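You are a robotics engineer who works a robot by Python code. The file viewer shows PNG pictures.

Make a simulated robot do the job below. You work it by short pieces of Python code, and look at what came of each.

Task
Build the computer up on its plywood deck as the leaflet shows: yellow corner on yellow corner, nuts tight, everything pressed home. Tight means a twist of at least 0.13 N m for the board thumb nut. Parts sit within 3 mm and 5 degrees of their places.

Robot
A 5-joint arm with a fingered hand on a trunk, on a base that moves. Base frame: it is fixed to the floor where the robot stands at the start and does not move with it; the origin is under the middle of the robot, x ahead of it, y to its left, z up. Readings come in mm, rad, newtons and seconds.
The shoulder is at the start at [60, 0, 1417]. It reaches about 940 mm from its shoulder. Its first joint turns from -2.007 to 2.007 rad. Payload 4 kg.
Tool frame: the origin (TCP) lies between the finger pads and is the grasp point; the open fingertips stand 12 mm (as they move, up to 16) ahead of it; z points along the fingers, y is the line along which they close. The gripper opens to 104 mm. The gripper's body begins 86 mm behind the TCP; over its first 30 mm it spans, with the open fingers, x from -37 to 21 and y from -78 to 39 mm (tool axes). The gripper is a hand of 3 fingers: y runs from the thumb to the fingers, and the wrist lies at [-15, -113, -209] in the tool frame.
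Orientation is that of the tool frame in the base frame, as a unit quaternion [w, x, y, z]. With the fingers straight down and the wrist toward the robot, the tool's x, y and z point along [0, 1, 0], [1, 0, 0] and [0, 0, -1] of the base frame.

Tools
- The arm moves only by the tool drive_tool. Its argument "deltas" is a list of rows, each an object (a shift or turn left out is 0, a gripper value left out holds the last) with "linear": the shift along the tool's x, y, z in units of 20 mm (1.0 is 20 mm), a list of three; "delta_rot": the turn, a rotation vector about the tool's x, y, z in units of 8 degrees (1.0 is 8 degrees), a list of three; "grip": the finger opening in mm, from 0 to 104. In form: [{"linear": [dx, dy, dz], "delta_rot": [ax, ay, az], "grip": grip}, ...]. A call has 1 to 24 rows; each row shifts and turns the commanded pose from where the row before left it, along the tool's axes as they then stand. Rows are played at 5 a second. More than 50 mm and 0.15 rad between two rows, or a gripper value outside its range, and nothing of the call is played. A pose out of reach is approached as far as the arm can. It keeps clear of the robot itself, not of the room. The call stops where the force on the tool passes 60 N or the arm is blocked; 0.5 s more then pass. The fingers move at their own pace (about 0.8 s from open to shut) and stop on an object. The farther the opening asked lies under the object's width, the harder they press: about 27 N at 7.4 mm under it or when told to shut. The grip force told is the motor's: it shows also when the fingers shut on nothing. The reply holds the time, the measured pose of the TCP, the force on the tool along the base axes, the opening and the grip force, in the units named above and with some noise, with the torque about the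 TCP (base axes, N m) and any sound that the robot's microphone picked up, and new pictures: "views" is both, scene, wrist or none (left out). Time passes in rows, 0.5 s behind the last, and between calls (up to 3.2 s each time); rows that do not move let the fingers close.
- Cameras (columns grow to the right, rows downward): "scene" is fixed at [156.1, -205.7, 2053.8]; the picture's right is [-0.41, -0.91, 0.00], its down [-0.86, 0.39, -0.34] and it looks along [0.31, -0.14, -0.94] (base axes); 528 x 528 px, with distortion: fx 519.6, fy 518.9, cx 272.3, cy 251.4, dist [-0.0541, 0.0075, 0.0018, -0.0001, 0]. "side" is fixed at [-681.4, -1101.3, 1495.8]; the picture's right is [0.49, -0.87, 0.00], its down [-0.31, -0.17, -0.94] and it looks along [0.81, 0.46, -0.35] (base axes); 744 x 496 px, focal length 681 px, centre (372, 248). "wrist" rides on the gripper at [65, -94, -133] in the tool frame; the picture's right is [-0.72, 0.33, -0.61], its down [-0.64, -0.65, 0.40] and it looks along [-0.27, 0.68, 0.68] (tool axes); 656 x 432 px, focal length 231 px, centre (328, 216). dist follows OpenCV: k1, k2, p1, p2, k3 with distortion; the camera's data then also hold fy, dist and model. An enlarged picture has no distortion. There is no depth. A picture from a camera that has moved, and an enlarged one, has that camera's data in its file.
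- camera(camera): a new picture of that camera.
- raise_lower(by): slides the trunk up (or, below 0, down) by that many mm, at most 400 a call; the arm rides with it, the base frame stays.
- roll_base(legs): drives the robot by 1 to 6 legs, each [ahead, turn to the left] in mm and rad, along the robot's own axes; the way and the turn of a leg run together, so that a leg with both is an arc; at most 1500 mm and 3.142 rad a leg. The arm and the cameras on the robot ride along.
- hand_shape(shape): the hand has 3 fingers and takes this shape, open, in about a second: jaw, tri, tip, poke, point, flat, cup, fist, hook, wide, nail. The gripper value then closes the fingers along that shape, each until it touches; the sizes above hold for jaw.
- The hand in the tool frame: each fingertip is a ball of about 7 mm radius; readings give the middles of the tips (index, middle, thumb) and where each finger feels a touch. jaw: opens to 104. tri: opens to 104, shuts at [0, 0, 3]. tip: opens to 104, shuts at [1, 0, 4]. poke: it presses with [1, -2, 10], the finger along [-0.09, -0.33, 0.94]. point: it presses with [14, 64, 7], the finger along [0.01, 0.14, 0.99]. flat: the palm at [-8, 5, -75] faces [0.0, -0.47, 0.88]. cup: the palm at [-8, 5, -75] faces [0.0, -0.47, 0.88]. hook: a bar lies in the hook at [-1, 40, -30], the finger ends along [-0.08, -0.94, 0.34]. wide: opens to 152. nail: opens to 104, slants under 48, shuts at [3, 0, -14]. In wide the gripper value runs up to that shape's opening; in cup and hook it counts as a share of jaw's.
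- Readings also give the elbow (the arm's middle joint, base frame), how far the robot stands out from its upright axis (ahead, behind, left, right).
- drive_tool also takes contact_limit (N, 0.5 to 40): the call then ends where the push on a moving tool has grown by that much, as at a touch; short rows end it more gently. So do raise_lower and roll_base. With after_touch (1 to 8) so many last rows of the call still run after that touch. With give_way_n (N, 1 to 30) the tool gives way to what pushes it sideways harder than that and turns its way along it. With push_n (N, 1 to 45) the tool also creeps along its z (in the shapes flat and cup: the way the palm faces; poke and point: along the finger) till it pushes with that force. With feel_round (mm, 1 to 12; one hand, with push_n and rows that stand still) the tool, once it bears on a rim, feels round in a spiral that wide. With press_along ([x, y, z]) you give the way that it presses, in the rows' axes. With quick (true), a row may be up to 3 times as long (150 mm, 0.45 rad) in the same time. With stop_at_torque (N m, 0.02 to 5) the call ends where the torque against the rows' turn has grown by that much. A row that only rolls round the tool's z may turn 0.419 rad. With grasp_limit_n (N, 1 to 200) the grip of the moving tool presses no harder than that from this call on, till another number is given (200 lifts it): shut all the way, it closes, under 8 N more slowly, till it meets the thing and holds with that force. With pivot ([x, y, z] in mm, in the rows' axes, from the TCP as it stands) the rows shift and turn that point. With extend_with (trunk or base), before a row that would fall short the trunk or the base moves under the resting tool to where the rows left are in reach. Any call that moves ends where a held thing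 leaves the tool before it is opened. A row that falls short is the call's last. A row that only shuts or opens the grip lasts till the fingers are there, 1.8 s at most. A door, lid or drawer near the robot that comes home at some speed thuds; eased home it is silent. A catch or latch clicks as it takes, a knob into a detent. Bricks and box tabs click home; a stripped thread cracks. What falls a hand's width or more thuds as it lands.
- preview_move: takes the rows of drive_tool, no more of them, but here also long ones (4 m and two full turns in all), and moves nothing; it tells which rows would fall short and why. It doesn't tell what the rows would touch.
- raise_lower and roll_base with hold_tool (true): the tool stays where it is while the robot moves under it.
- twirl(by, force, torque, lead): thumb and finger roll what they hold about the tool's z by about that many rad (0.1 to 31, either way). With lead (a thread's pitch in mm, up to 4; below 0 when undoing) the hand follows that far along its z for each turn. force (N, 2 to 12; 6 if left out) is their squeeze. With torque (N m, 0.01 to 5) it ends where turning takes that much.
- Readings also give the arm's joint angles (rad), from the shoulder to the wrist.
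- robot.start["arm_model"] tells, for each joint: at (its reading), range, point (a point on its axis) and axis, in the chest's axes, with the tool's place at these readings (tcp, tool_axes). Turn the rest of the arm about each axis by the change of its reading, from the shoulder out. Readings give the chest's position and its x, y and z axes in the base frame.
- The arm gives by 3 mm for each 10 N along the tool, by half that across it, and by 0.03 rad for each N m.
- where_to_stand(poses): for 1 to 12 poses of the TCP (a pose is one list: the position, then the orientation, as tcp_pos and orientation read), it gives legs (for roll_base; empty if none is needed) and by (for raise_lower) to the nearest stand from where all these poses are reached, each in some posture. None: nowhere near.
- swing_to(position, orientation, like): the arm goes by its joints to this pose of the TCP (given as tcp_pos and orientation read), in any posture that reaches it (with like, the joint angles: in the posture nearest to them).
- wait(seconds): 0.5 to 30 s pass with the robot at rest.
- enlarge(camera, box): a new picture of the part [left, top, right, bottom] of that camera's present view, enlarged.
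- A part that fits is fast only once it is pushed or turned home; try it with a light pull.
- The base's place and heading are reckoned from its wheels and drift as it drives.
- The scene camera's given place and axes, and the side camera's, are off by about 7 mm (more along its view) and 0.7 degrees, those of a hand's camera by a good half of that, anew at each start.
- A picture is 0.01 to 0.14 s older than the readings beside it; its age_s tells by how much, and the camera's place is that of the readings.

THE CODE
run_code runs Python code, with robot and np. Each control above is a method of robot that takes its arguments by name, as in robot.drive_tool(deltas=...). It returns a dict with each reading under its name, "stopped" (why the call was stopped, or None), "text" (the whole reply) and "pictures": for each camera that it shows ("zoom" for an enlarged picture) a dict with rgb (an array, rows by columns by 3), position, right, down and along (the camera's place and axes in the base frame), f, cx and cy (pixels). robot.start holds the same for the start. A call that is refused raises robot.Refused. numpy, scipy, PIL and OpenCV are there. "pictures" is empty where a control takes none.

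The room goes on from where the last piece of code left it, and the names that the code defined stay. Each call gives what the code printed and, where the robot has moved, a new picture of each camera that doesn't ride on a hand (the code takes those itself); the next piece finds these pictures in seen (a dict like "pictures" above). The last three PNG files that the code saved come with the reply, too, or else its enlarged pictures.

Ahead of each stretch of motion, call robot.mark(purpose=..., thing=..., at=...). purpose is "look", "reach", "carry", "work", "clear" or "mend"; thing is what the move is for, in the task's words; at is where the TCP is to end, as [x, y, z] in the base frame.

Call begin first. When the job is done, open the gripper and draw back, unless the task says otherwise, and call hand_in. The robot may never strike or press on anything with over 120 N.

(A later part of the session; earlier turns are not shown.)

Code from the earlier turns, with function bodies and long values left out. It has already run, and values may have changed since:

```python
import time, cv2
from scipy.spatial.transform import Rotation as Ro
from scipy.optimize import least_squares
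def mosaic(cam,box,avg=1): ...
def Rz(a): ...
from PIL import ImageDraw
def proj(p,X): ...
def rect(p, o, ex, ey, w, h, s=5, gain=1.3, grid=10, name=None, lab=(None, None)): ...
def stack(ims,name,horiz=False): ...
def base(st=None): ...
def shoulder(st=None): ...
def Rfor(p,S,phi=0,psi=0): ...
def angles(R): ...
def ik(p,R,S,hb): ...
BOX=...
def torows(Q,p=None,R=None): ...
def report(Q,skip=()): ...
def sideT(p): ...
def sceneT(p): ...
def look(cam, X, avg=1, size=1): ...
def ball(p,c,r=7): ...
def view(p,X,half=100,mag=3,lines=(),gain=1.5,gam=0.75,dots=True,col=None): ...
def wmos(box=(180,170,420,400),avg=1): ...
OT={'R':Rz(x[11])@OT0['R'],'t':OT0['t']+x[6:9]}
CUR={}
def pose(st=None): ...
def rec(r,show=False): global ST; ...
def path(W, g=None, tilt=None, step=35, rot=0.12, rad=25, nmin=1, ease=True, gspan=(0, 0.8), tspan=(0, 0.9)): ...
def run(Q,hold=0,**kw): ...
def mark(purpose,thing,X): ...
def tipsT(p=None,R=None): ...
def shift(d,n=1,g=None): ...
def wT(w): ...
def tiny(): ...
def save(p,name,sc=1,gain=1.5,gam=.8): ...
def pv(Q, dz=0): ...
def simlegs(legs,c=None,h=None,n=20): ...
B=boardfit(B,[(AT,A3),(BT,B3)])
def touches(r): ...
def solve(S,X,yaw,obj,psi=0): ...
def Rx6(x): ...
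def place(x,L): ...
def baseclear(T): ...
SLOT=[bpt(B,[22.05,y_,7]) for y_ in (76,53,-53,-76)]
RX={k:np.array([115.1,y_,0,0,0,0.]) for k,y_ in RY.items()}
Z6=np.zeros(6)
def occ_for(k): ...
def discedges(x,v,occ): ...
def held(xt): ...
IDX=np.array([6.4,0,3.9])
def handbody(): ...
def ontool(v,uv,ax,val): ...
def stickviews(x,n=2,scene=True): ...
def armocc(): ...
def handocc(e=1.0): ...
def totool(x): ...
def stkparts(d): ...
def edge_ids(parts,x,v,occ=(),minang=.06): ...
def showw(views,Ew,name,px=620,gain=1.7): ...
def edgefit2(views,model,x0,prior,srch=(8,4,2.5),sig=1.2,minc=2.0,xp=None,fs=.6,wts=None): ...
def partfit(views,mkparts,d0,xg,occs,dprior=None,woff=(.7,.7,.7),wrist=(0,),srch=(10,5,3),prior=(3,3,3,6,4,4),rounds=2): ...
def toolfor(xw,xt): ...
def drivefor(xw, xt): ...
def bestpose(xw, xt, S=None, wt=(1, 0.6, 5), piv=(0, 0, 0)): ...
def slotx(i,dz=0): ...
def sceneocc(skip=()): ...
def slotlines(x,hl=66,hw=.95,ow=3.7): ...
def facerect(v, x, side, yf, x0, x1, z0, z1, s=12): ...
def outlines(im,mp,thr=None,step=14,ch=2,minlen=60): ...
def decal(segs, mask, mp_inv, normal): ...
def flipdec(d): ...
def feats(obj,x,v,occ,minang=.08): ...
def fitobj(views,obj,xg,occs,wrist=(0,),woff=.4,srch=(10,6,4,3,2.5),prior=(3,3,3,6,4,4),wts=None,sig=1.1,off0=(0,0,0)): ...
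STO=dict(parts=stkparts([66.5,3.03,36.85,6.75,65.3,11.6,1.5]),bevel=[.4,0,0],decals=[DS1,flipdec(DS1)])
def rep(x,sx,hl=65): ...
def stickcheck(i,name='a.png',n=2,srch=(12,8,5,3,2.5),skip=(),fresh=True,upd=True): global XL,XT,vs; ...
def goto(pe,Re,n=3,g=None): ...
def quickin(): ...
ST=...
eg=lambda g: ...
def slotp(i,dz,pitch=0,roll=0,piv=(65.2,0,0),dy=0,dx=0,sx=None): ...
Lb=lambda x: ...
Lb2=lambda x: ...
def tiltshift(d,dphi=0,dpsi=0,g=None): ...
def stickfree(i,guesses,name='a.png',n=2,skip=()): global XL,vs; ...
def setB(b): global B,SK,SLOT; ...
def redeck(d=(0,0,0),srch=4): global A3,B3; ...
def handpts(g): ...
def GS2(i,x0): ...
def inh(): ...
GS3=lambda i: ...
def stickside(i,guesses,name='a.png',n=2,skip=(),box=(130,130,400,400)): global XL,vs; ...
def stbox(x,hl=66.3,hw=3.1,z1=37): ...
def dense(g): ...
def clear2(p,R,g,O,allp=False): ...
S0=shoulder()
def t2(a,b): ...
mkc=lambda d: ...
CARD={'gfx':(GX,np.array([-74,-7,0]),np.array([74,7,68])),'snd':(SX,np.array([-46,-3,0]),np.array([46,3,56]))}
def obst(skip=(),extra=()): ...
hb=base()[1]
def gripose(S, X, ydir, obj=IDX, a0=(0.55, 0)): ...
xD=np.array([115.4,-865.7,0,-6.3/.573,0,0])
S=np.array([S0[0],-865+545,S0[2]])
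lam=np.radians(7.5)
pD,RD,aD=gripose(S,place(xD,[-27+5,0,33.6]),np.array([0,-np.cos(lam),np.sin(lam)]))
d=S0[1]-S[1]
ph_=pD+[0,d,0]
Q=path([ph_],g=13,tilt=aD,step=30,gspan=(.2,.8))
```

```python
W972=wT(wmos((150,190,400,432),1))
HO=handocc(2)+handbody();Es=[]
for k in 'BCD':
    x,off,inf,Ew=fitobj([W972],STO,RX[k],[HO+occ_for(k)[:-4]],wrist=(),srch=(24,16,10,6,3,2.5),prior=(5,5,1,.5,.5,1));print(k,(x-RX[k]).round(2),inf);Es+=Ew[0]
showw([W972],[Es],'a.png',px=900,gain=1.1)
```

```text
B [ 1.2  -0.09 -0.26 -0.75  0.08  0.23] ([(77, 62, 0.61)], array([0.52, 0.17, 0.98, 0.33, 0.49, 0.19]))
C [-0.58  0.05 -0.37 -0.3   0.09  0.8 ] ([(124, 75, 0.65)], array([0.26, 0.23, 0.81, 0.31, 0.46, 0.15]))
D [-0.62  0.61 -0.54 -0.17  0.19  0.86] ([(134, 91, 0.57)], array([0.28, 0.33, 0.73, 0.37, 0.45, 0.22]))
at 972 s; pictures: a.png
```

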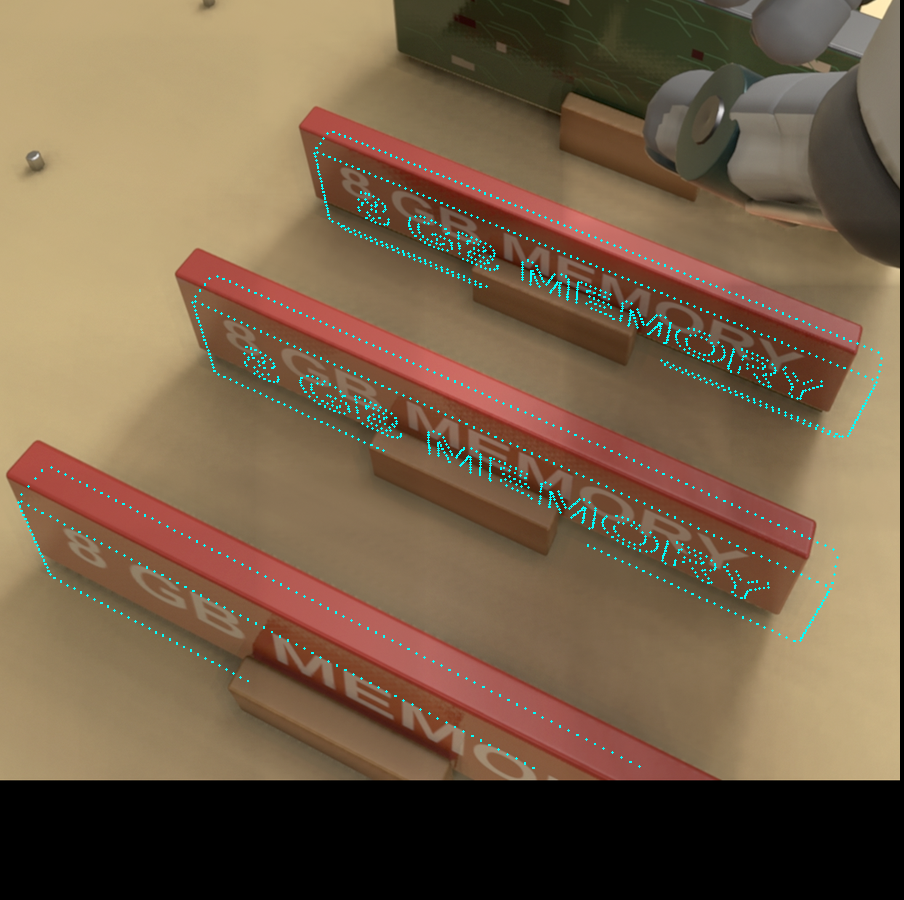

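```python
def groupfit(v,objs,occ,span=14,name='a.png',apply=True,yaw=True,prior=(4,4,1.5,.3,.3,1),gain=1.2,d0=(0,0)):
    # objs: [(obj,x,extra occluders)]; finds the common shift of things with known places as the hand camera sees them
    c_=np.mean([o[1][:3] for o in objs],0);G=cv2.GaussianBlur(v['rgb'].astype(np.float32),(0,0),2.2)
    gx=cv2.Sobel(G,cv2.CV_32F,1,0);gy=cv2.Sobel(G,cv2.CV_32F,0,1)
    def F_(d):
        P=[];T=[];N=[]
        for o,x,oc in objs:
            a,b,c=feats(o,x+np.r_[d,0,0,0],v,list(occ)+[(q[0]+np.r_[d,0,0,0],q[1],q[2]) for q in oc])
            if len(a): P.append(place(x,a));T.append(b@Rx6(x).T);N.append(c@Rx6(x).T)
        return np.vstack(P),np.vstack(T),np.vstack(N)
    P,T,N=F_(np.r_[d0,0]);best=(-1,None)
    for dx in np.arange(-span,span+.1,.5)+d0[0]:
        for dy in np.arange(-span,span+.1,.5)+d0[1]:
            uv=proj(v,P+[dx,dy,0]);t=proj(v,P+[dx,dy,0]+T*.1)-uv;t/=np.linalg.norm(t,axis=1)[:,None]+1e-12
            i=np.round(uv).astype(int);ok=(i[:,0]>=0)&(i[:,1]>=0)&(i[:,0]<G.shape[1])&(i[:,1]<G.shape[0]);i=i[ok];t=t[ok]
            sc=np.minimum(np.linalg.norm(gx[i[:,1],i[:,0]]*-t[:,1:]+gy[i[:,1],i[:,0]]*t[:,:1],axis=1),60).sum()
            if sc>best[0]: best=(sc,np.array([dx,dy,0]))
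    d=best[1];P,T,N=F_(d);y=np.zeros(6);pr=np.array(prior,float);G=cv2.GaussianBlur(v['rgb'].astype(np.float32),(0,0),1.1)
    tf=lambda y,P:(P-c_)@Ro.from_rotvec(y[3:]/100).as_matrix().T+c_+d+y[:3]
    for sr in (8,5,3,2.5):
        uv=proj(v,tf(y,P));t=proj(v,tf(y,P+T*.1))-uv;t/=np.linalg.norm(t,axis=1)[:,None]+1e-12;n=np.c_[-t[:,1],t[:,0]]
        pol_=np.sign(((proj(v,tf(y,P+N*.1))-uv)*n).sum(1))*(abs(N).sum(1)>0)
        ds=np.arange(-sr-1,sr+1.01,.2);Pn=(uv[:,None]+ds[None,:,None]*n[:,None]).astype(np.float32)
        prof=cv2.remap(G,Pn[...,0],Pn[...,1],cv2.INTER_CUBIC,borderMode=cv2.BORDER_REPLICATE);df=prof[:,6:]-prof[:,:-6]
        gr=np.where((pol_!=0)[:,None],-pol_[:,None]*df[...,1:].sum(2),np.linalg.norm(df,axis=2));j=gr.argmax(1);ok=(j>1)&(j<gr.shape[1]-2)&(gr.max(1)>2.5)
        ob=(uv+n*ds[j+3][:,None])[ok];res=lambda y:((proj(v,tf(y,P[ok]))-ob)*n[ok]).sum(1)
        for it in range(8):
            r0=res(y);J=np.array([(res(y+e*1e-3)-r0)/1e-3 for e in np.eye(6)]).T;w_=1/(1+(r0/(.7*max(1,sr/3*.6**it)))**2)/4
            H_=J.T@(J*w_[:,None])+np.diag(1/pr**2);y=y-np.linalg.solve(H_,J.T@(w_*r0)+y/pr**2)
    r0=res(y);p_,R_=pose();Rm=Ro.from_rotvec(y[3:]/100).as_matrix();pt=(p_-c_-d-y[:3])@Rm+c_
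    print('seen shift',(d+y[:3]).round(2),'turn',(y[3:]*.573).round(2),'n',len(P),int((abs(r0)<1.2).sum()),round(float(np.median(abs(r0))),2),'tcp moves',(pt-p_).round(2))
    if name: showw([v],[[tf(y,P)]],name,px=900,gain=gain)
    if apply:
        if yaw: OT['R']=Rz(-y[5]/100)@OT['R']
        OT['t']=OT['t']+pt-pose()[0];print('T',pose()[0],np.degrees(angles(pose()[1])),'S',shoulder())
    return d+y[:3],y[3:]
HOLD=[(Z6,np.array([94.5,y_-9,0]),np.array([136,y_+9,15])) for y_ in (-745,-785,-825,-865)]
def rowobjs(keys): return [(STO,RX[k],HOLD+[stbox(RX[j]) for j in RX if j!=k]) for k in keys]
groupfit(W972,rowobjs('BCD'),handocc(2)+handbody())
```

```text
seen shift [ 5.39 -2.05  1.88] turn [-0.11  0.16  0.31] n 2002 1567 0.45 tcp moves [-5.92  1.99 -2.04]
T [  86.38 -862.8   113.14] [-89.72  34.9   -7.66] S [-326.06 -316.69  441.69]
at 972 s; pictures: a.png
```

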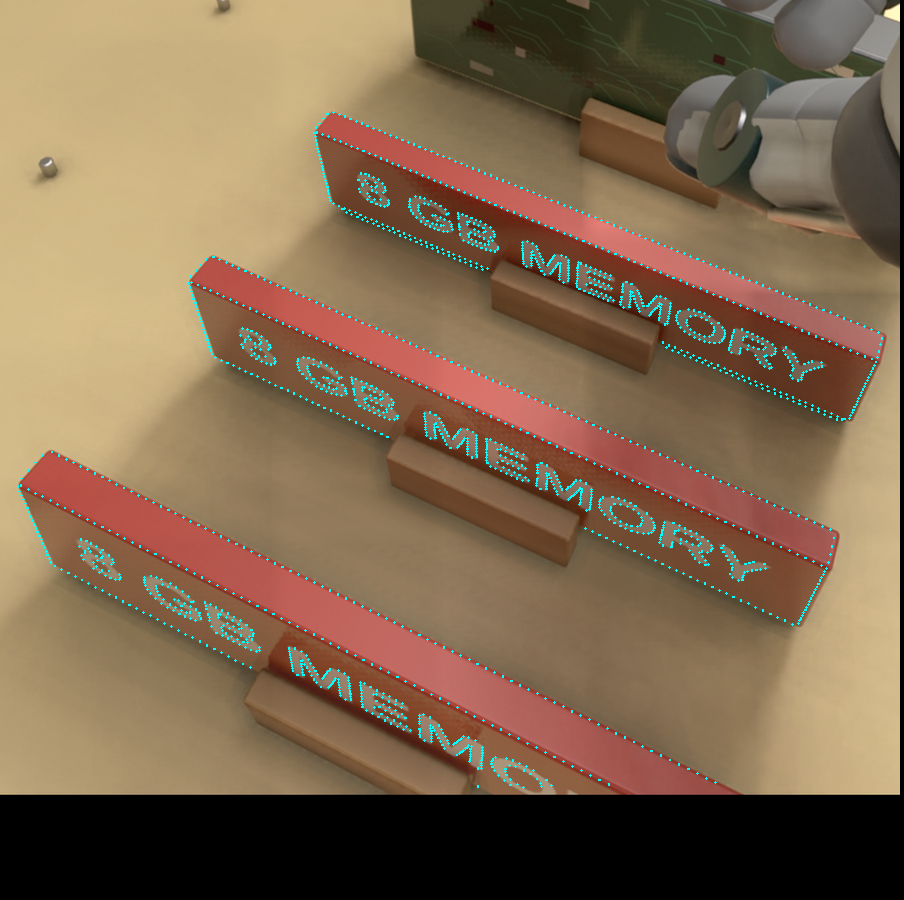

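```python
pD,RD,aD=gripose(shoulder(),place(xD,[-27+5,0,33.6]),np.array([0,-np.cos(lam),np.sin(lam)]));print(pD,np.degrees(aD))
Q=path([pD+[0,2.0,26]],tilt=aD,step=22);r=run(Q,hold=1)
w=wT(wmos((150,190,400,432),1));groupfit(w,rowobjs('CD'),handocc(2)+handbody(),span=3,name=None,yaw=False)
p,R=pose();H=dense(13.7);c_=p+[0,-15,15]
vS=look('side',c_,3);vC=look('scene',c_,3)
def handl(v,g): p,R=pose();return [ball(v,p+R@h[:3],h[3]) for h in handpts(g)[:19]]
stack([view(vS,c_,110,3,handl(vS,13.7),col=1),view(vC,c_,110,3,handl(vC,13.7),col=1),view(vS,c_,110,3,gain=2)],'a.png',True)
stack([view(w,p+[0,-12,5],330,1,handl(w,13.7),col=1,gain=1.3),view(w,p+[0,-12,5],330,1,gain=1.3)],'b.png',True)
```

```text
[  85.92 -862.08   32.89] [35.3 -7.5]
T [  84.86 -859.8    57.64] ypp [-89.97  35.21  -7.52] F [ 0.31 -0.06 -0.4 ] gap 13.7 gf 0.1 stops so far: 1
seen shift [-1.38 -1.02 -1.05] turn [-0.03  0.15 -0.04] n 1182 843 0.51 tcp moves [1.24 0.97 0.96]
T [  86.1  -858.83   58.6 ] [-89.97  35.21  -7.52] S [-324.71 -315.87  442.65]
at 973 s; pictures: scene, side, a.png, b.png
```

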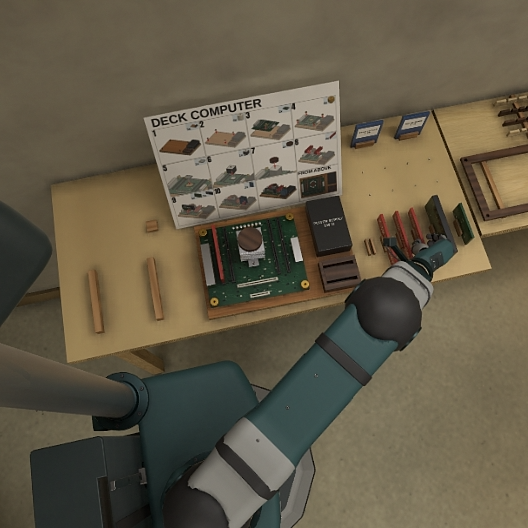

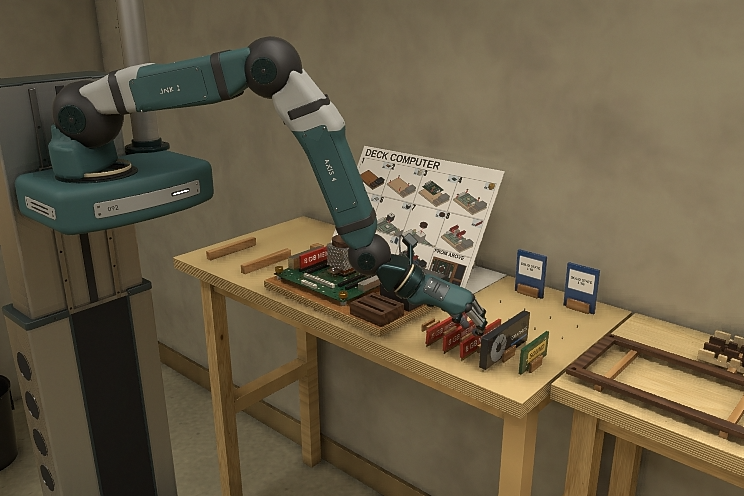

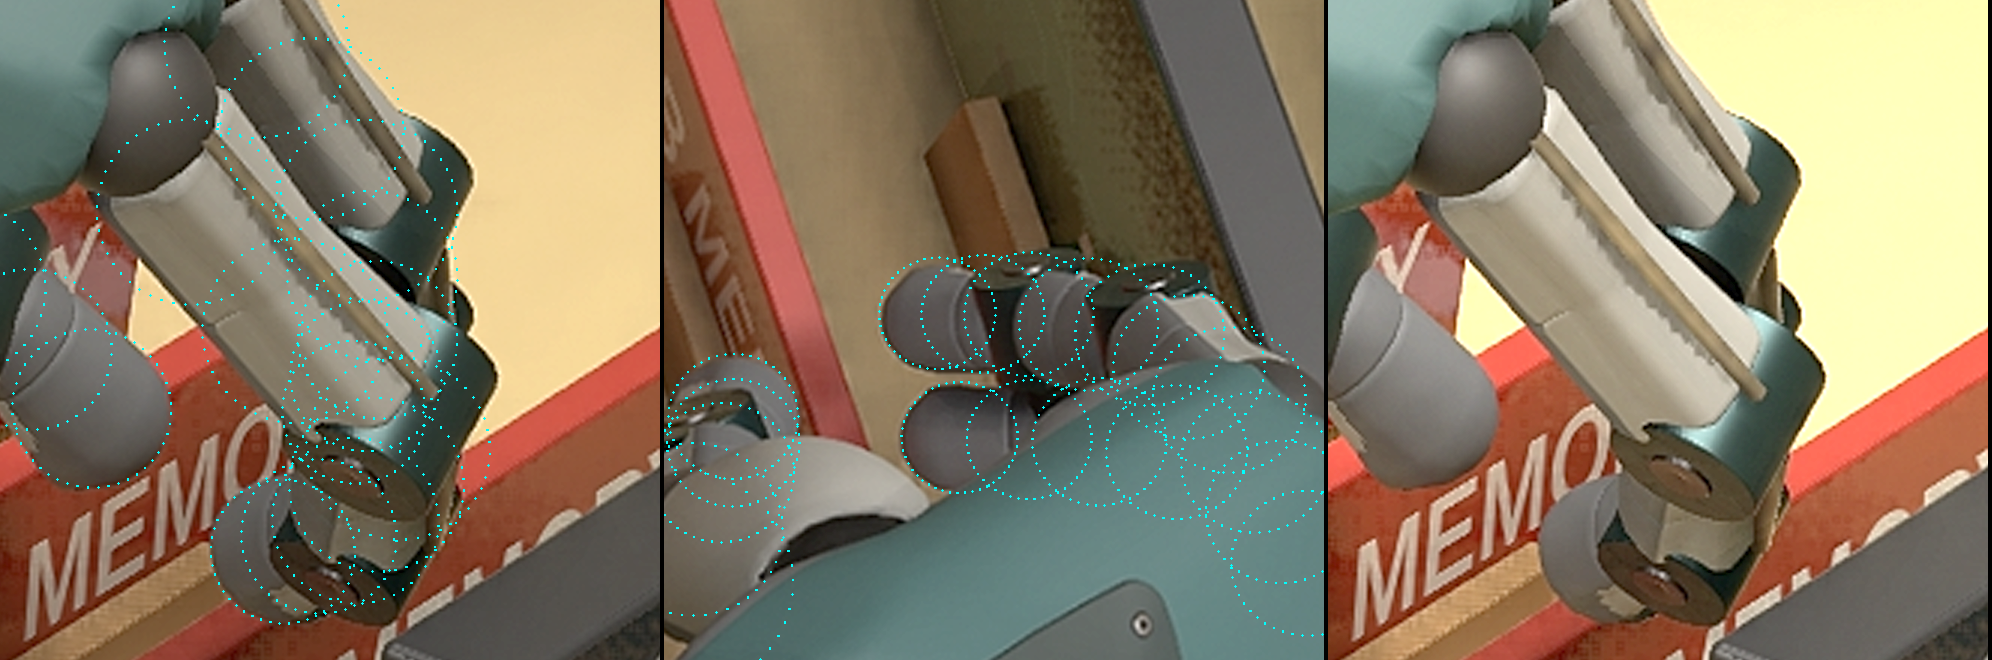

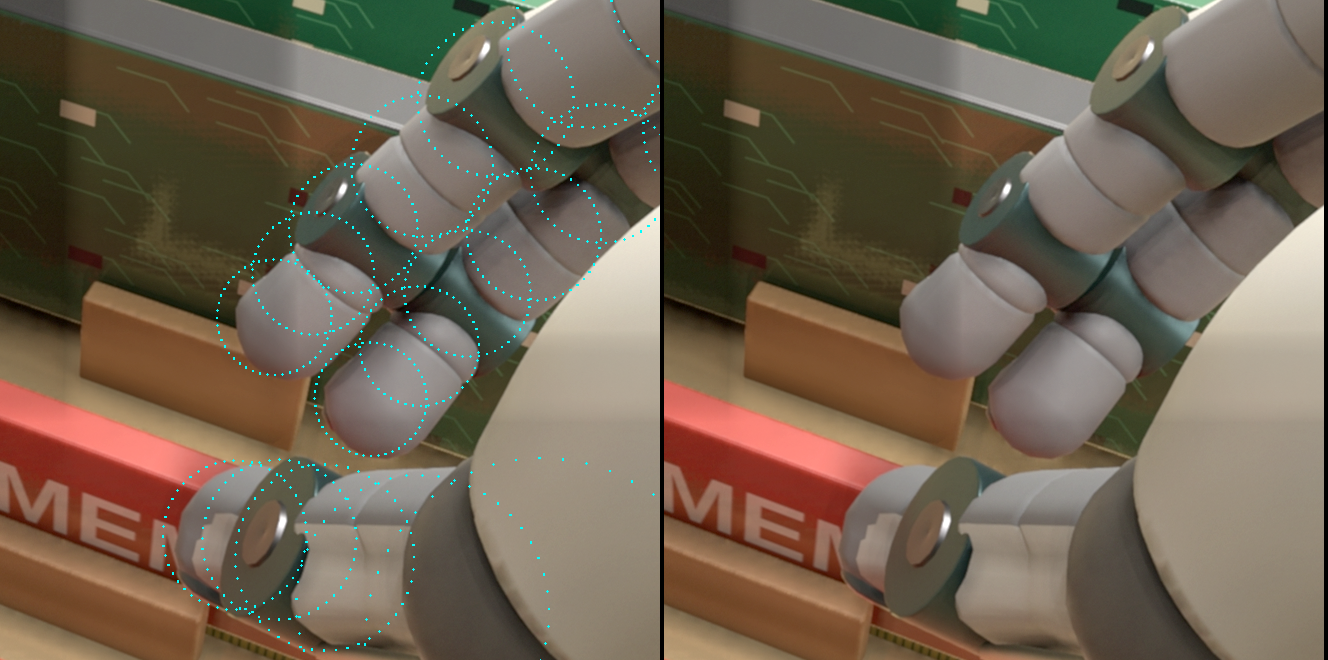

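```python
print(tipsT().round(1),ST['fingertips'])
p,R=pose();pD,RD,aD=gripose(shoulder(),place(xD,[-27+5,0,33.6]),np.array([0,-np.cos(lam),np.sin(lam)]))
Q=[]
for y_,z_ in ((-860.6,52),(-860.8,45),(-860.9,39),(-861.0,34.5),(-861.0,pD[2])): Q+=shift([pD[0]-p[0],y_-p[1],z_-p[2]])
for q in Q: print(clear2(q[0],q[1],13.7,obst(('table',)),True))
r=run(Q,contact_limit=3);print(tipsT().round(1),touches(r))
w=wT(wmos((150,190,400,432),1));HO=handocc(2)+handbody()
x,off,inf,Ew=fitobj([w],STO,RX['D'],[HO+HOLD+[stbox(RX['C'])]],wrist=(),srch=(14,10,6,3,2.5),prior=(2,1,.7,6,.5,1));print((x-RX['D']).round(2),inf)
showw([w],Ew,'a.png',px=800,gain=1.3);save(look('side',pose()[0],2),'b.png',1.3,1.8)
```

```text
[[  93.  -872.3   60.2]
 [  79.6 -873.8   50.8]
 [  88.3 -845.5   54.4]] [[5.5, 13.6, 4.1], [-10.9, 13.8, 4.2], [0.4, -13.8, 3.2]]
[('gfx', (1.2, 11)), ('rD', (3.8, 7)), ('rC', (12.0, 14))]
[('gfx', (0.1, 11)), ('rD', (1.3, 7)), ('rC', (8.8, 41))]
[('gfx', (-0.1, 11)), ('rD', (1.2, 0)), ('rC', (5.4, 42))]
[('gfx', (-0.4, 11)), ('rD', (0.2, 0)), ('rC', (2.6, 16))]
[('gfx', (-0.4, 11)), ('rD', (0.2, 0)), ('rC', (1.5, 16))]
T [  86.08 -861.36   33.72] ypp [-90.01  35.13  -7.57] F [0.16 0.32 0.4 ] gap 13.7 gf 0.1 stops so far: 1
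[[  92.9 -874.9   35.3]
 [  79.6 -876.3   25.9]
 [  88.3 -848.    29.5]] None
[-0.36 -0.28 -0.16 -1.18  0.49 -0.14] ([(443, 367, 0.3)], array([0.18, 0.24, 0.31, 0.24, 0.31, 0.26]))
at 974 s; pictures: scene, side, a.png, b.png
```

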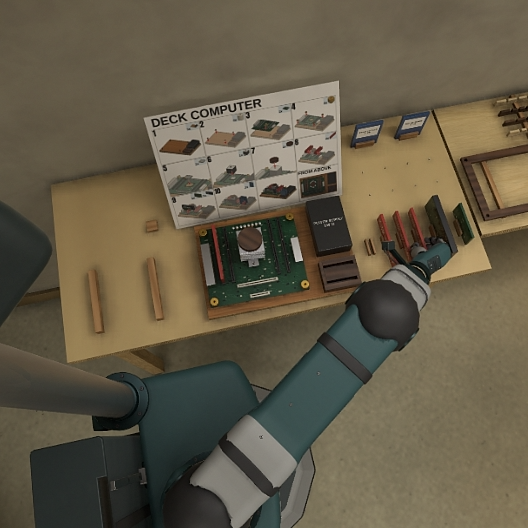

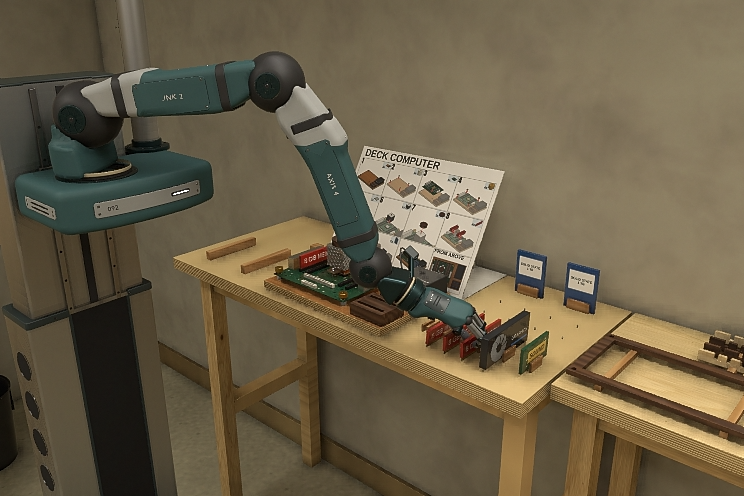

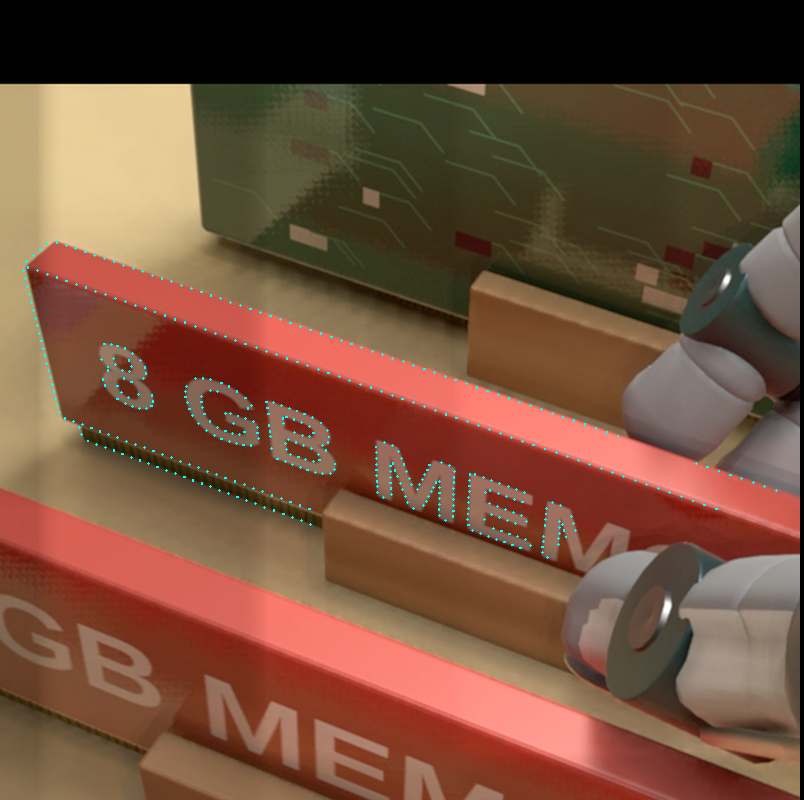

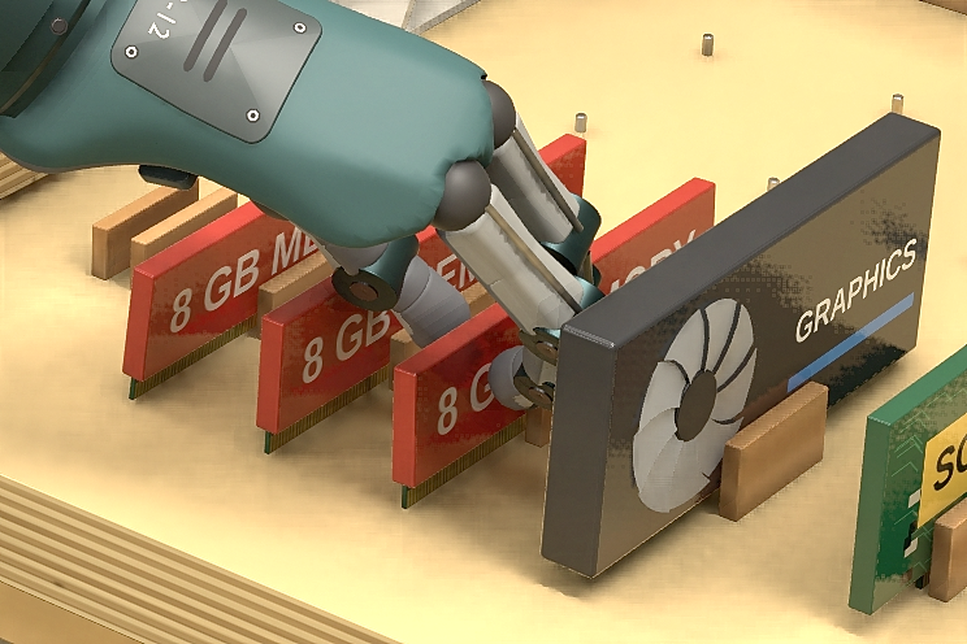

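```python
Q=shift([0,-.6,-1.6]);rows=torows(Q)+[{}]+[{'grip':0.}]+[{}]
r=rec(robot.drive_tool(deltas=rows,grasp_limit_n=13));print(tipsT().round(1),ST['fingertips'])
vs=stickviews(xD);HO=handocc()+handbody()+HOLD+[stbox(RX['C']),CARD['gfx'],CARD['snd']]
x,off,inf,Ew=fitobj(vs,STO,xD,[HO,HO+armocc(),HO+armocc()],srch=(14,10,6,3,2.5),woff=.3);print(x[:3],x[3:]*.573,off,inf)
showw(vs,Ew,'a.png',px=660,gain=1.6);XT=totool(x+np.r_[off*.7,0,0,0]);print(XT[0],np.degrees(Ro.from_matrix(XT[1]).as_euler('xyz')))
```

```text
T [  86.59 -862.12   31.37] ypp [-90.02  35.17  -7.62] F [ 0.1  -0.79 -0.2 ] gap 3.4 gf 12.4 mean force: [0.02, -0.65, 0.06] touch: [[6.9, 3.4, 2.9], [-10.5, 4.4, 3.3], [-0.3, -3.1, 3.0]] stops so far: 1
[[  94.8 -870.3   32.3]
 [  79.2 -872.3   21.9]
 [  88.5 -854.5   28.1]] [[6.6, 8.2, 4.8], [-12.2, 8.8, 4.5], [0.3, -8.0, 2.9]]
[ 115.44 -865.95    0.13] [-5.48  0.02 -0.05] [0.32 0.32 0.03] ([(456, 362, 0.47), (277, 267, 0.28), (373, 366, 0.48)], array([0.09, 0.07, 0.07, 0.22, 0.11, 0.08]))
[ 5.67 -0.57 42.43] [-177.88  -35.19    0.04]
at 976 s; pictures: scene, side, a.png
```

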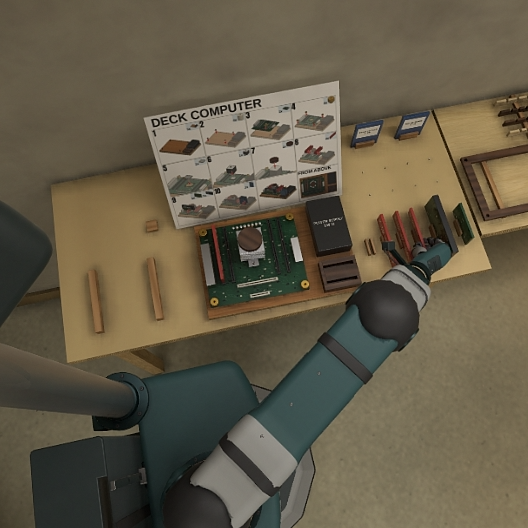

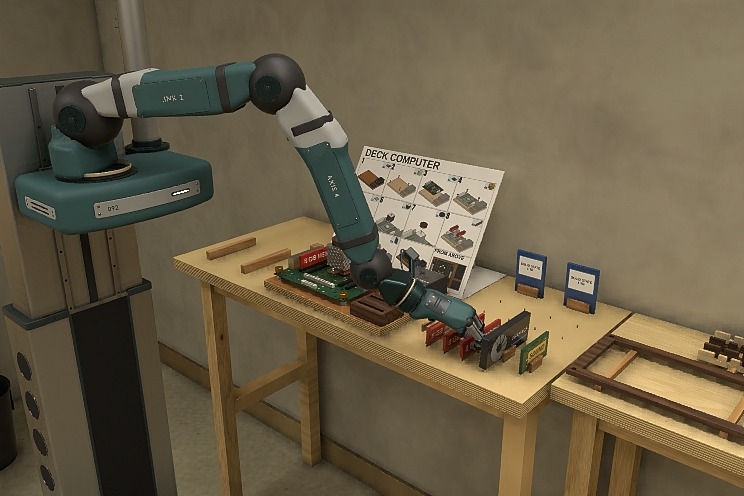

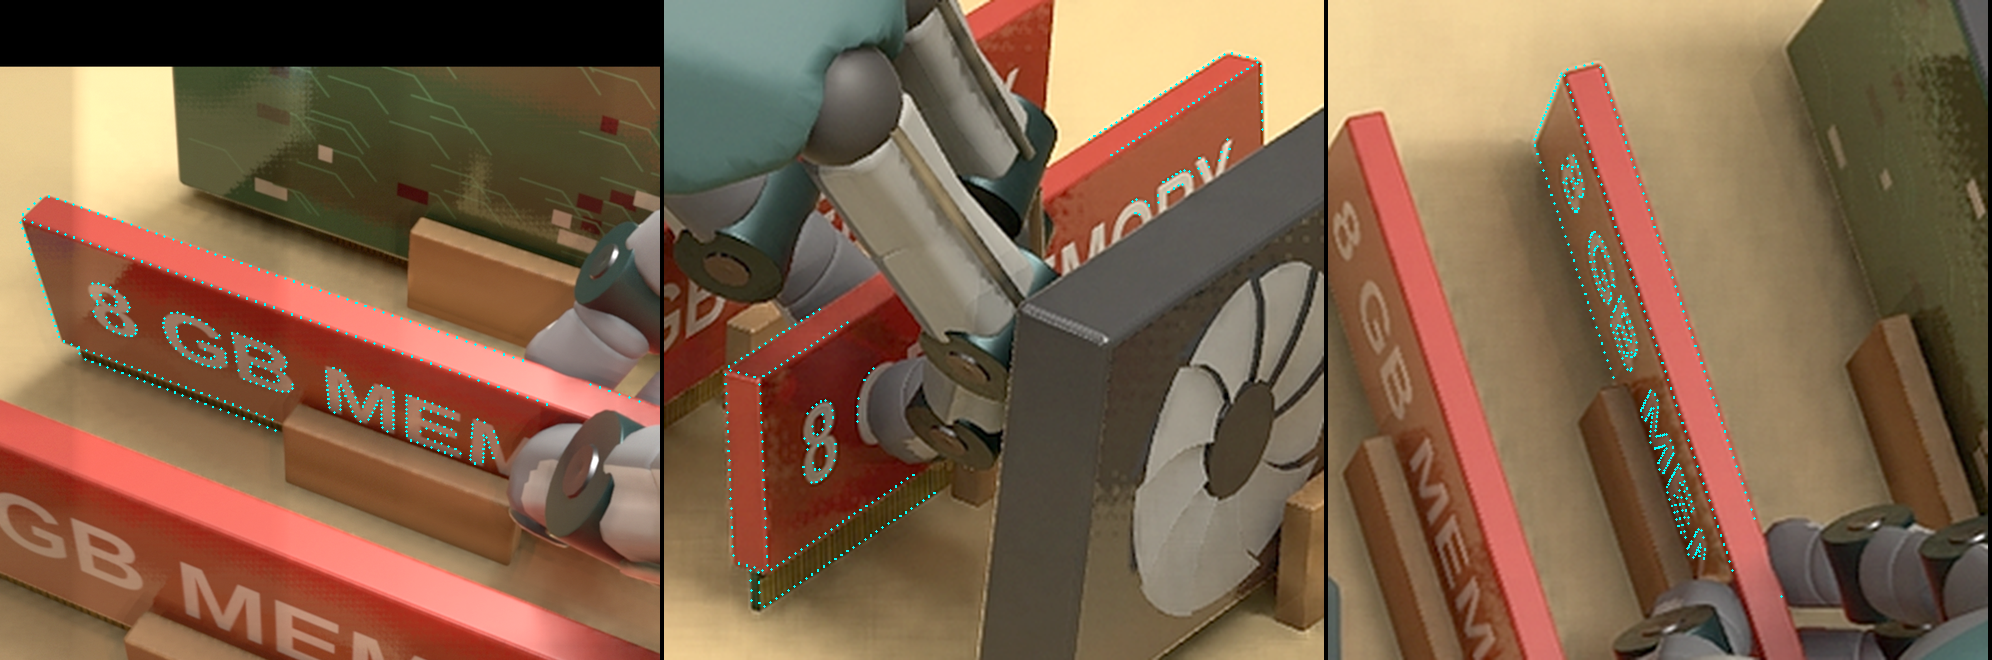

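```python
xw=slotx(2,8);d,Sn=drivefor(xw,XT);pe,Re,ae,er=bestpose(xw,XT,Sn);print(d,Sn,pe,np.degrees(ae),er)
p,R=pose();pc=pe+[0,-(Sn[1]-shoulder()[1]),0];pc[2]=122;print(pc)
mark('carry','RAM stick',pe)
Q=path([p+[0,2,22],p+[0,3,72],pc],tilt=ae,step=22,rad=30,tspan=(.2,.9));report(Q,skip=('rD',));print(pv(Q))
for q in Q:
    x_=np.r_[q[0]+q[1]@XT[0],Ro.from_matrix(q[1]@XT[1]).as_rotvec()*100];print(x_[:3].round(1),(x_[3:]*.573).round(1),clear2(q[0],q[1],3.4,obst(('rD','table'))))
tiny()
```

```text
-387.93672694089287 [-323.64   71.8   442.65] [ 128.   -514.27   82.01] [35.19 -2.14] [ 0. -0.  0.]
[ 128.  -902.2  122. ]
rows 8 clear (1.6, 'gfx', 11, 0) | q (array([-0.61,  1.12,  1.36, -0.6 ,  0.77]), array([-0.6 ,  1.27,  1.58, -0.26,  0.84]), 588)
every row is in reach
[ 115.7 -864.8   10.7] [-5.5  0.  -0. ] ('gfx', (2.7, 11))
[ 115.7 -863.7   29.8] [-5.4  0.   0. ] ('gfx', (9.0, 11))
[ 115.7 -862.9   48.9] [-4.5  0.  -0.3] ('gfx', (21.6, 37))
[ 119.9 -866.4   66.8] [-2.9  0.  -0.9] ('gfx', (30.9, 9))
[ 130.5 -876.6   78.2] [-1.2  0.  -1.5] ('gfx', (34.0, 35))
[ 143.1 -889.2   84.3] [-0.1  0.  -1.8] ('gfx', (33.2, 7))
[ 152.6 -899.    88.6] [ 0.   0.  -1.7] ('gfx', (35.4, 7))
[ 157.1 -903.6   90.6] [ 0.   0.  -1.6] ('gfx', (37.3, 7))
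at 976 s; pictures: scene, side, t.png
```

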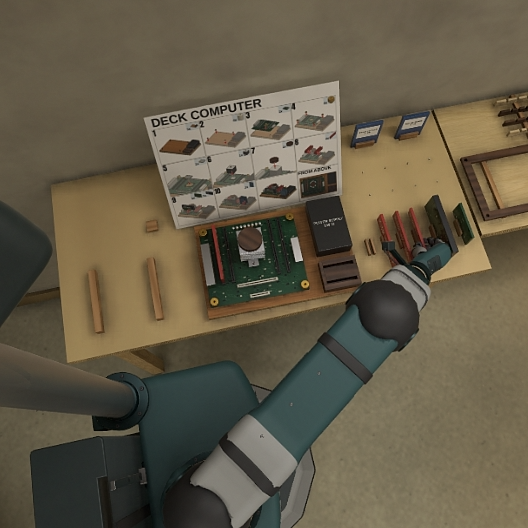

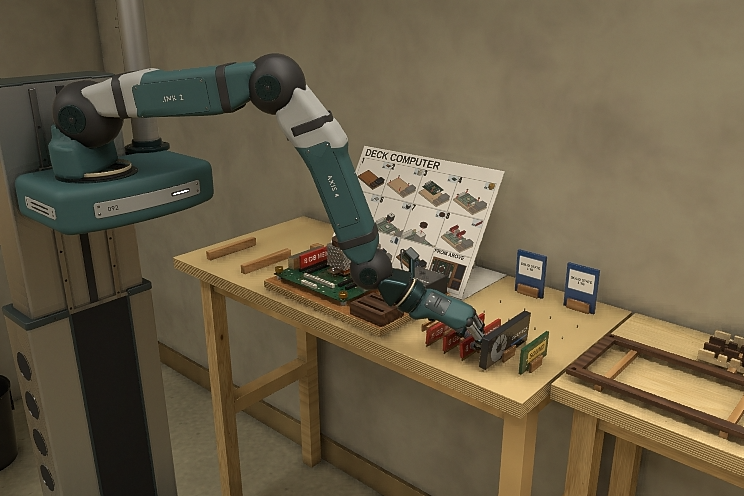

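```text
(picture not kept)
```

```python
pc[1]-=10
Q=shift([0,.5,5])+path([p+[0,2,22],p+[0,3,72],pc],tilt=ae,step=22,rad=30,tspan=(.2,.9))
r=run(Q,hold=1);RX.pop('D');BOX.pop('rD')
def inhand(name='a.png',obj=None,srch=(14,10,6,3,2.5),gain=1.6,extra=()):
    global vs,XT
    xg=held(XT);vs=stickviews(xg);HO=handocc()+handbody()+list(extra)
    x,off,inf,Ew=fitobj(vs,obj or STO,xg,[HO,HO+armocc(),HO+armocc()],srch=srch,woff=1.2);print(x[:3],x[3:]*.573,'off',off,inf)
    x=x+np.r_[off,0,0,0];print('slip',(x-xg)[:3].round(2),((x-xg)[3:]*.573).round(2))
    showw(vs,Ew,name,px=660,gain=gain);XT=totool(x);print(XT[0],np.degrees(Ro.from_matrix(XT[1]).as_euler('xyz')))
inhand()
save(vs[1],'b.png',1.6,1.6)
```

```text
T [ 127.62 -912.14  122.17] ypp [-92.1   35.12  -1.84] F [-0.14  0.28 -0.9 ] gap 3.4 gf 12.9 touch: [[6.7, 3.9, 3.3], [-11.4, 3.3, 3.6], [-0.1, -2.3, 3.2]] stops so far: 1
[ 156.48 -912.85   90.16] [ 0.74  0.63 -1.  ] off [0.12 0.48 0.46] ([(510, 419, 0.46), (382, 350, 0.3), (487, 440, 0.31)], array([0.08, 0.05, 0.05, 0.17, 0.09, 0.07]))
slip [-0.03  1.27 -0.1 ] [0.43 0.57 1.13]
[ 5.57 -1.85 42.43] [-176.64  -35.71   -1.38]
at 978 s; pictures: scene, side, a.png, b.png
```

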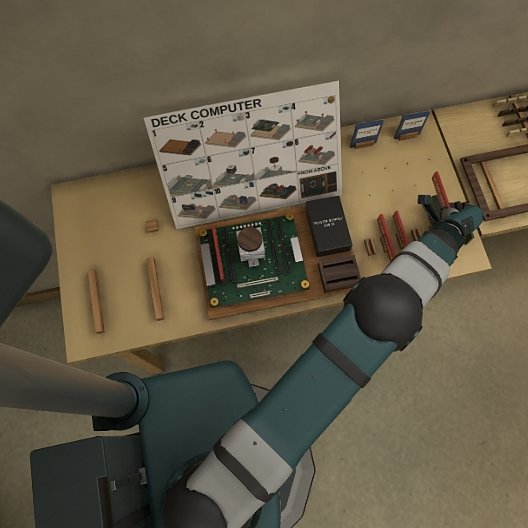

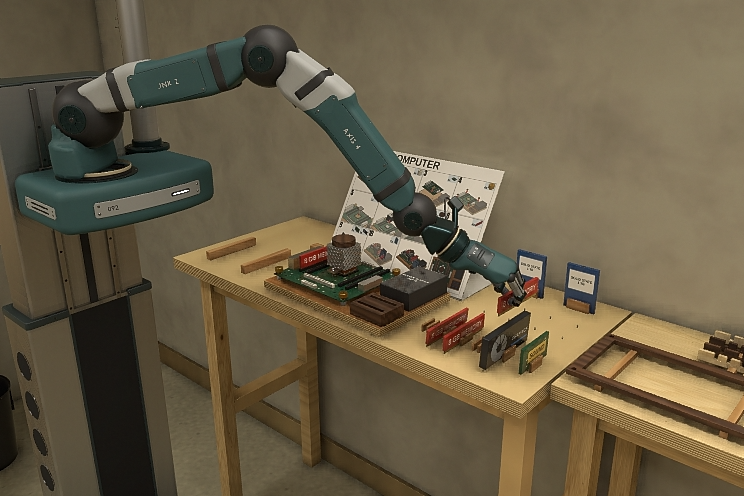

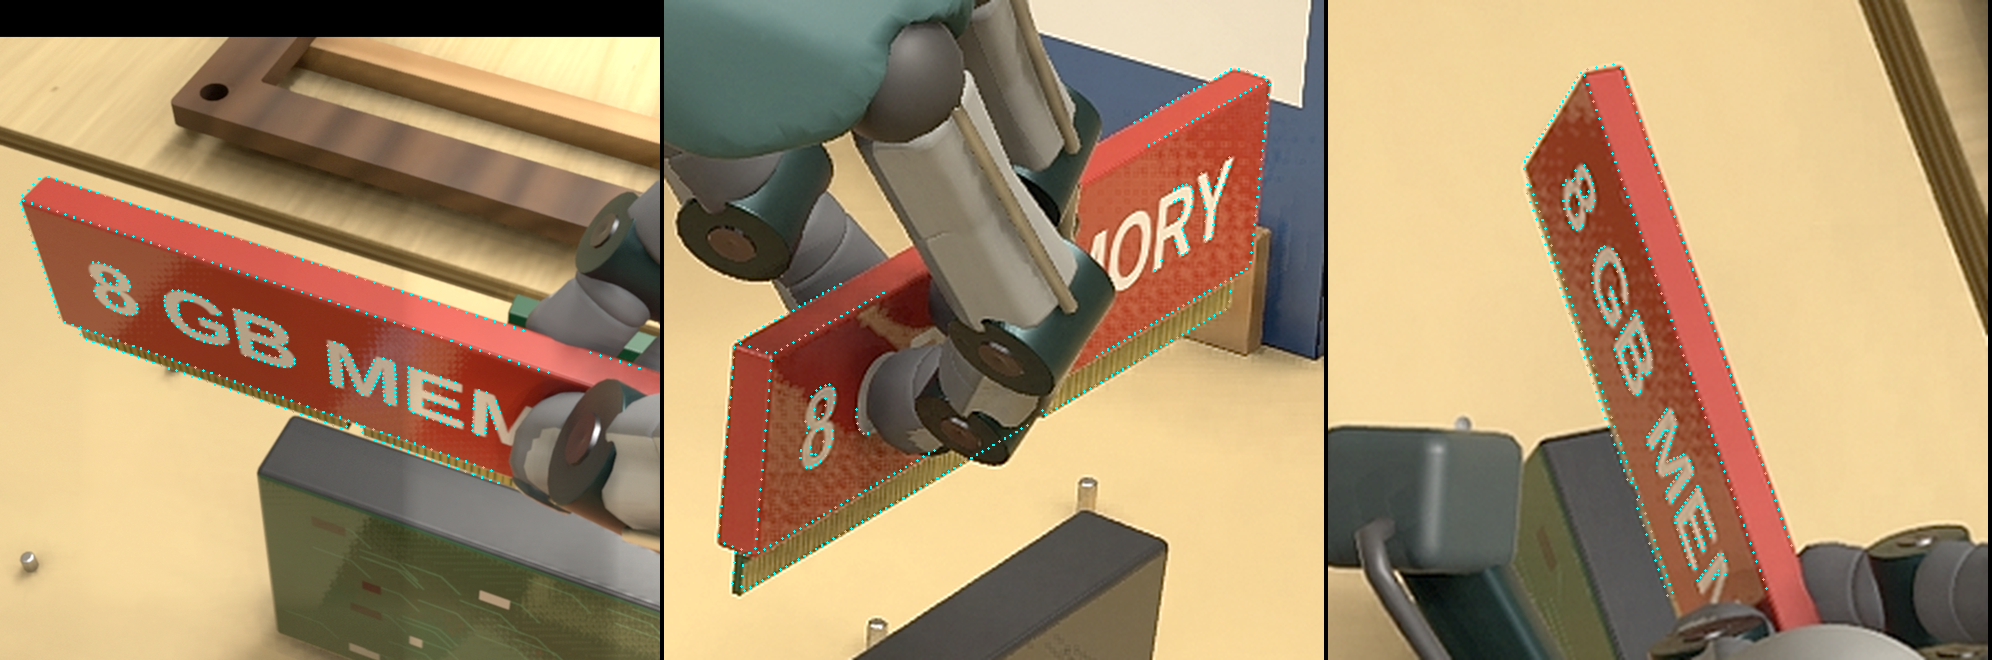

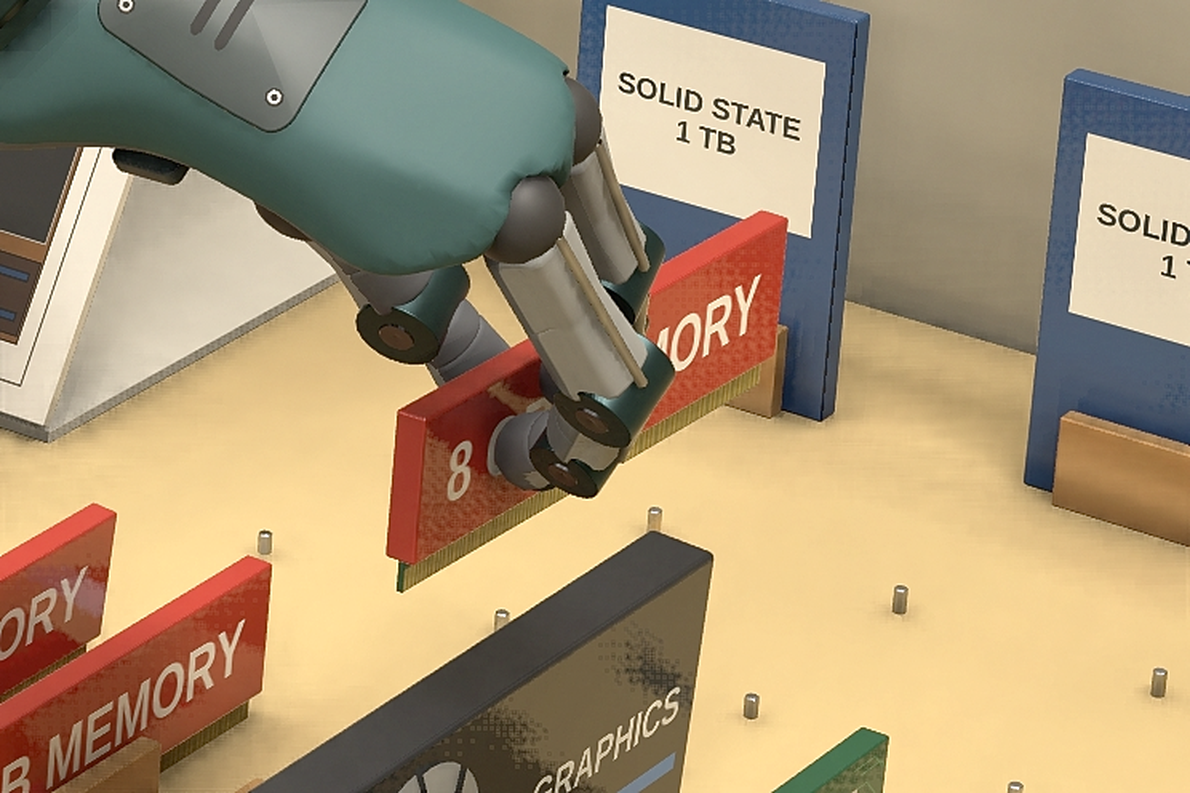

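```python
A978=sceneT(mosaic('scene',[190,205,370,325],2));B978=sideT(mosaic('side',[260,225,420,335],2))
ims=[]
for i in (1,2,3):
    sx=slotx(i);Rm=Rx6(sx);ims.append(rect(A978,place(sx,[-72,7,0]),Rm[:,0],-Rm[:,1],144,14,s=9,gain=3,grid=0))
    d_=ImageDraw.Draw(ims[-1]);d_.line([(72+11.5)*9,0,(72+11.5)*9,15],fill=(0,255,255));d_.line([(72-11.5)*9,0,(72-11.5)*9,15],fill=(255,0,255))
for i in (2,3):
    sx=slotx(i);Rm=Rx6(sx);ims.append(rect(B978,place(sx,[-72,7,0]),Rm[:,0],-Rm[:,1],144,14,s=9,gain=3,grid=0))
stack(ims,'a.png')
xw=slotp(2,4.5,-1.2,0,piv=(0,0,0),dy=.5,dx=.3);d,Sn=drivefor(xw,XT);pe,Re,ae,er=bestpose(xw,XT,Sn);print(d,Sn,pe,np.degrees(ae),er,'stick after drive',held(XT)[:3]+[0,-d,0],np.degrees(base()[1]))
xw2=slotp(2,-2.5,-2,0,piv=(0,0,0),dy=.5,dx=.3);p2,R2,a2,e2=bestpose(xw2,XT,Sn);print(clear2(p2,R2,3.4,obst(('board',)),True),clear2(p2,R2,8,obst(('board',)),True))
p,R=pose();print(min(clear2(p+[0,t,0],R,3.4,obst())[::-1] for t in np.arange(0,-d+10,10)))
```

```text
-390.7947633255639 [-323.64   74.74  442.65] [ 127.42 -514.22   77.71] [36.97 -2.53] [ 0. -0.  0.] stick after drive [ 156.6  -521.57   90.62] -90.15145749157435
[('hs', (3.7, 42)), ('disc', (15.4, 14)), ('conn', (19.2, 9))] [('hs', (2.1, 42)), ('disc', (13.4, 14)), ('conn', (17.8, 9))]
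((11.9, 14), 'hs')
at 978 s; pictures: a.png
```

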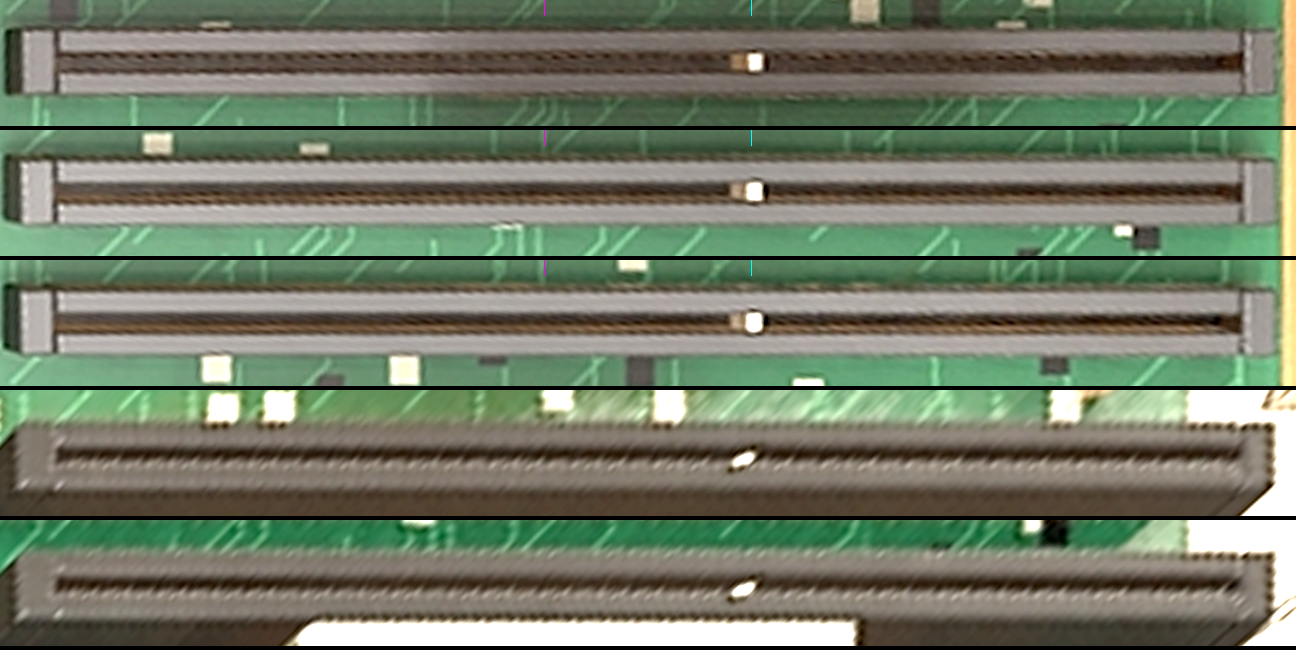

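```python
mks=lambda d:[([-d[0],-d[1],-7],[d[0],d[1],0])]
st1=stbox(slotp(0,-6,0,0,piv=(0,0,0),dy=.6));ims=[]
for i in range(4):
    oc=[obst()['hs'],obst()['io'],(st1[0],st1[1]+[0,0,6.5],st1[2]),(Z6,*map(np.array,BOX['disc']))]
    x,o,dd,inf,Ew=partfit([B978,A978],mks,[69.5,3.7],slotx(i),[oc,oc],dprior=[.5,.3],wrist=(),srch=(4,3,2.5),prior=(1,1,.15,.01,.01,.2))
    print(i+1,*rep(x,slotx(i)),dd,inf[0])
    if i in (0,2): ims+=showw([B978,A978],Ew,None,px=490,gain=2.6)
stack(ims,'a.png',True)
```

```text
1 centre [-0.02  0.72 -0.01] front [-65.02   0.67  -0.01] rear [64.98  0.78 -0.01] rot [-0.   -0.    0.05] [69.5   3.44] [(84, 43, 1.16), (87, 81, 0.48)]
2 centre [ 0.13  0.05 -0.01] front [-64.87   0.03  -0.01] rear [65.13  0.06 -0.01] rot [ 0.   -0.    0.01] [69.64  3.8 ] [(87, 85, 0.26), (12, 8, 0.28)]
3 centre [ 0.07  0.03 -0.1 ] front [-64.93   0.03  -0.1 ] rear [65.07  0.02 -0.1 ] rot [-0. -0. -0.] [69.77  3.39] [(166, 153, 0.28), (228, 197, 0.32)]
4 centre [ 0.09 -0.07 -0.14] front [-64.91  -0.06  -0.14] rear [65.09 -0.07 -0.14] rot [-0. -0. -0.] [69.8   3.39] [(169, 127, 0.53), (230, 153, 0.48)]
at 978 s; pictures: a.png
```

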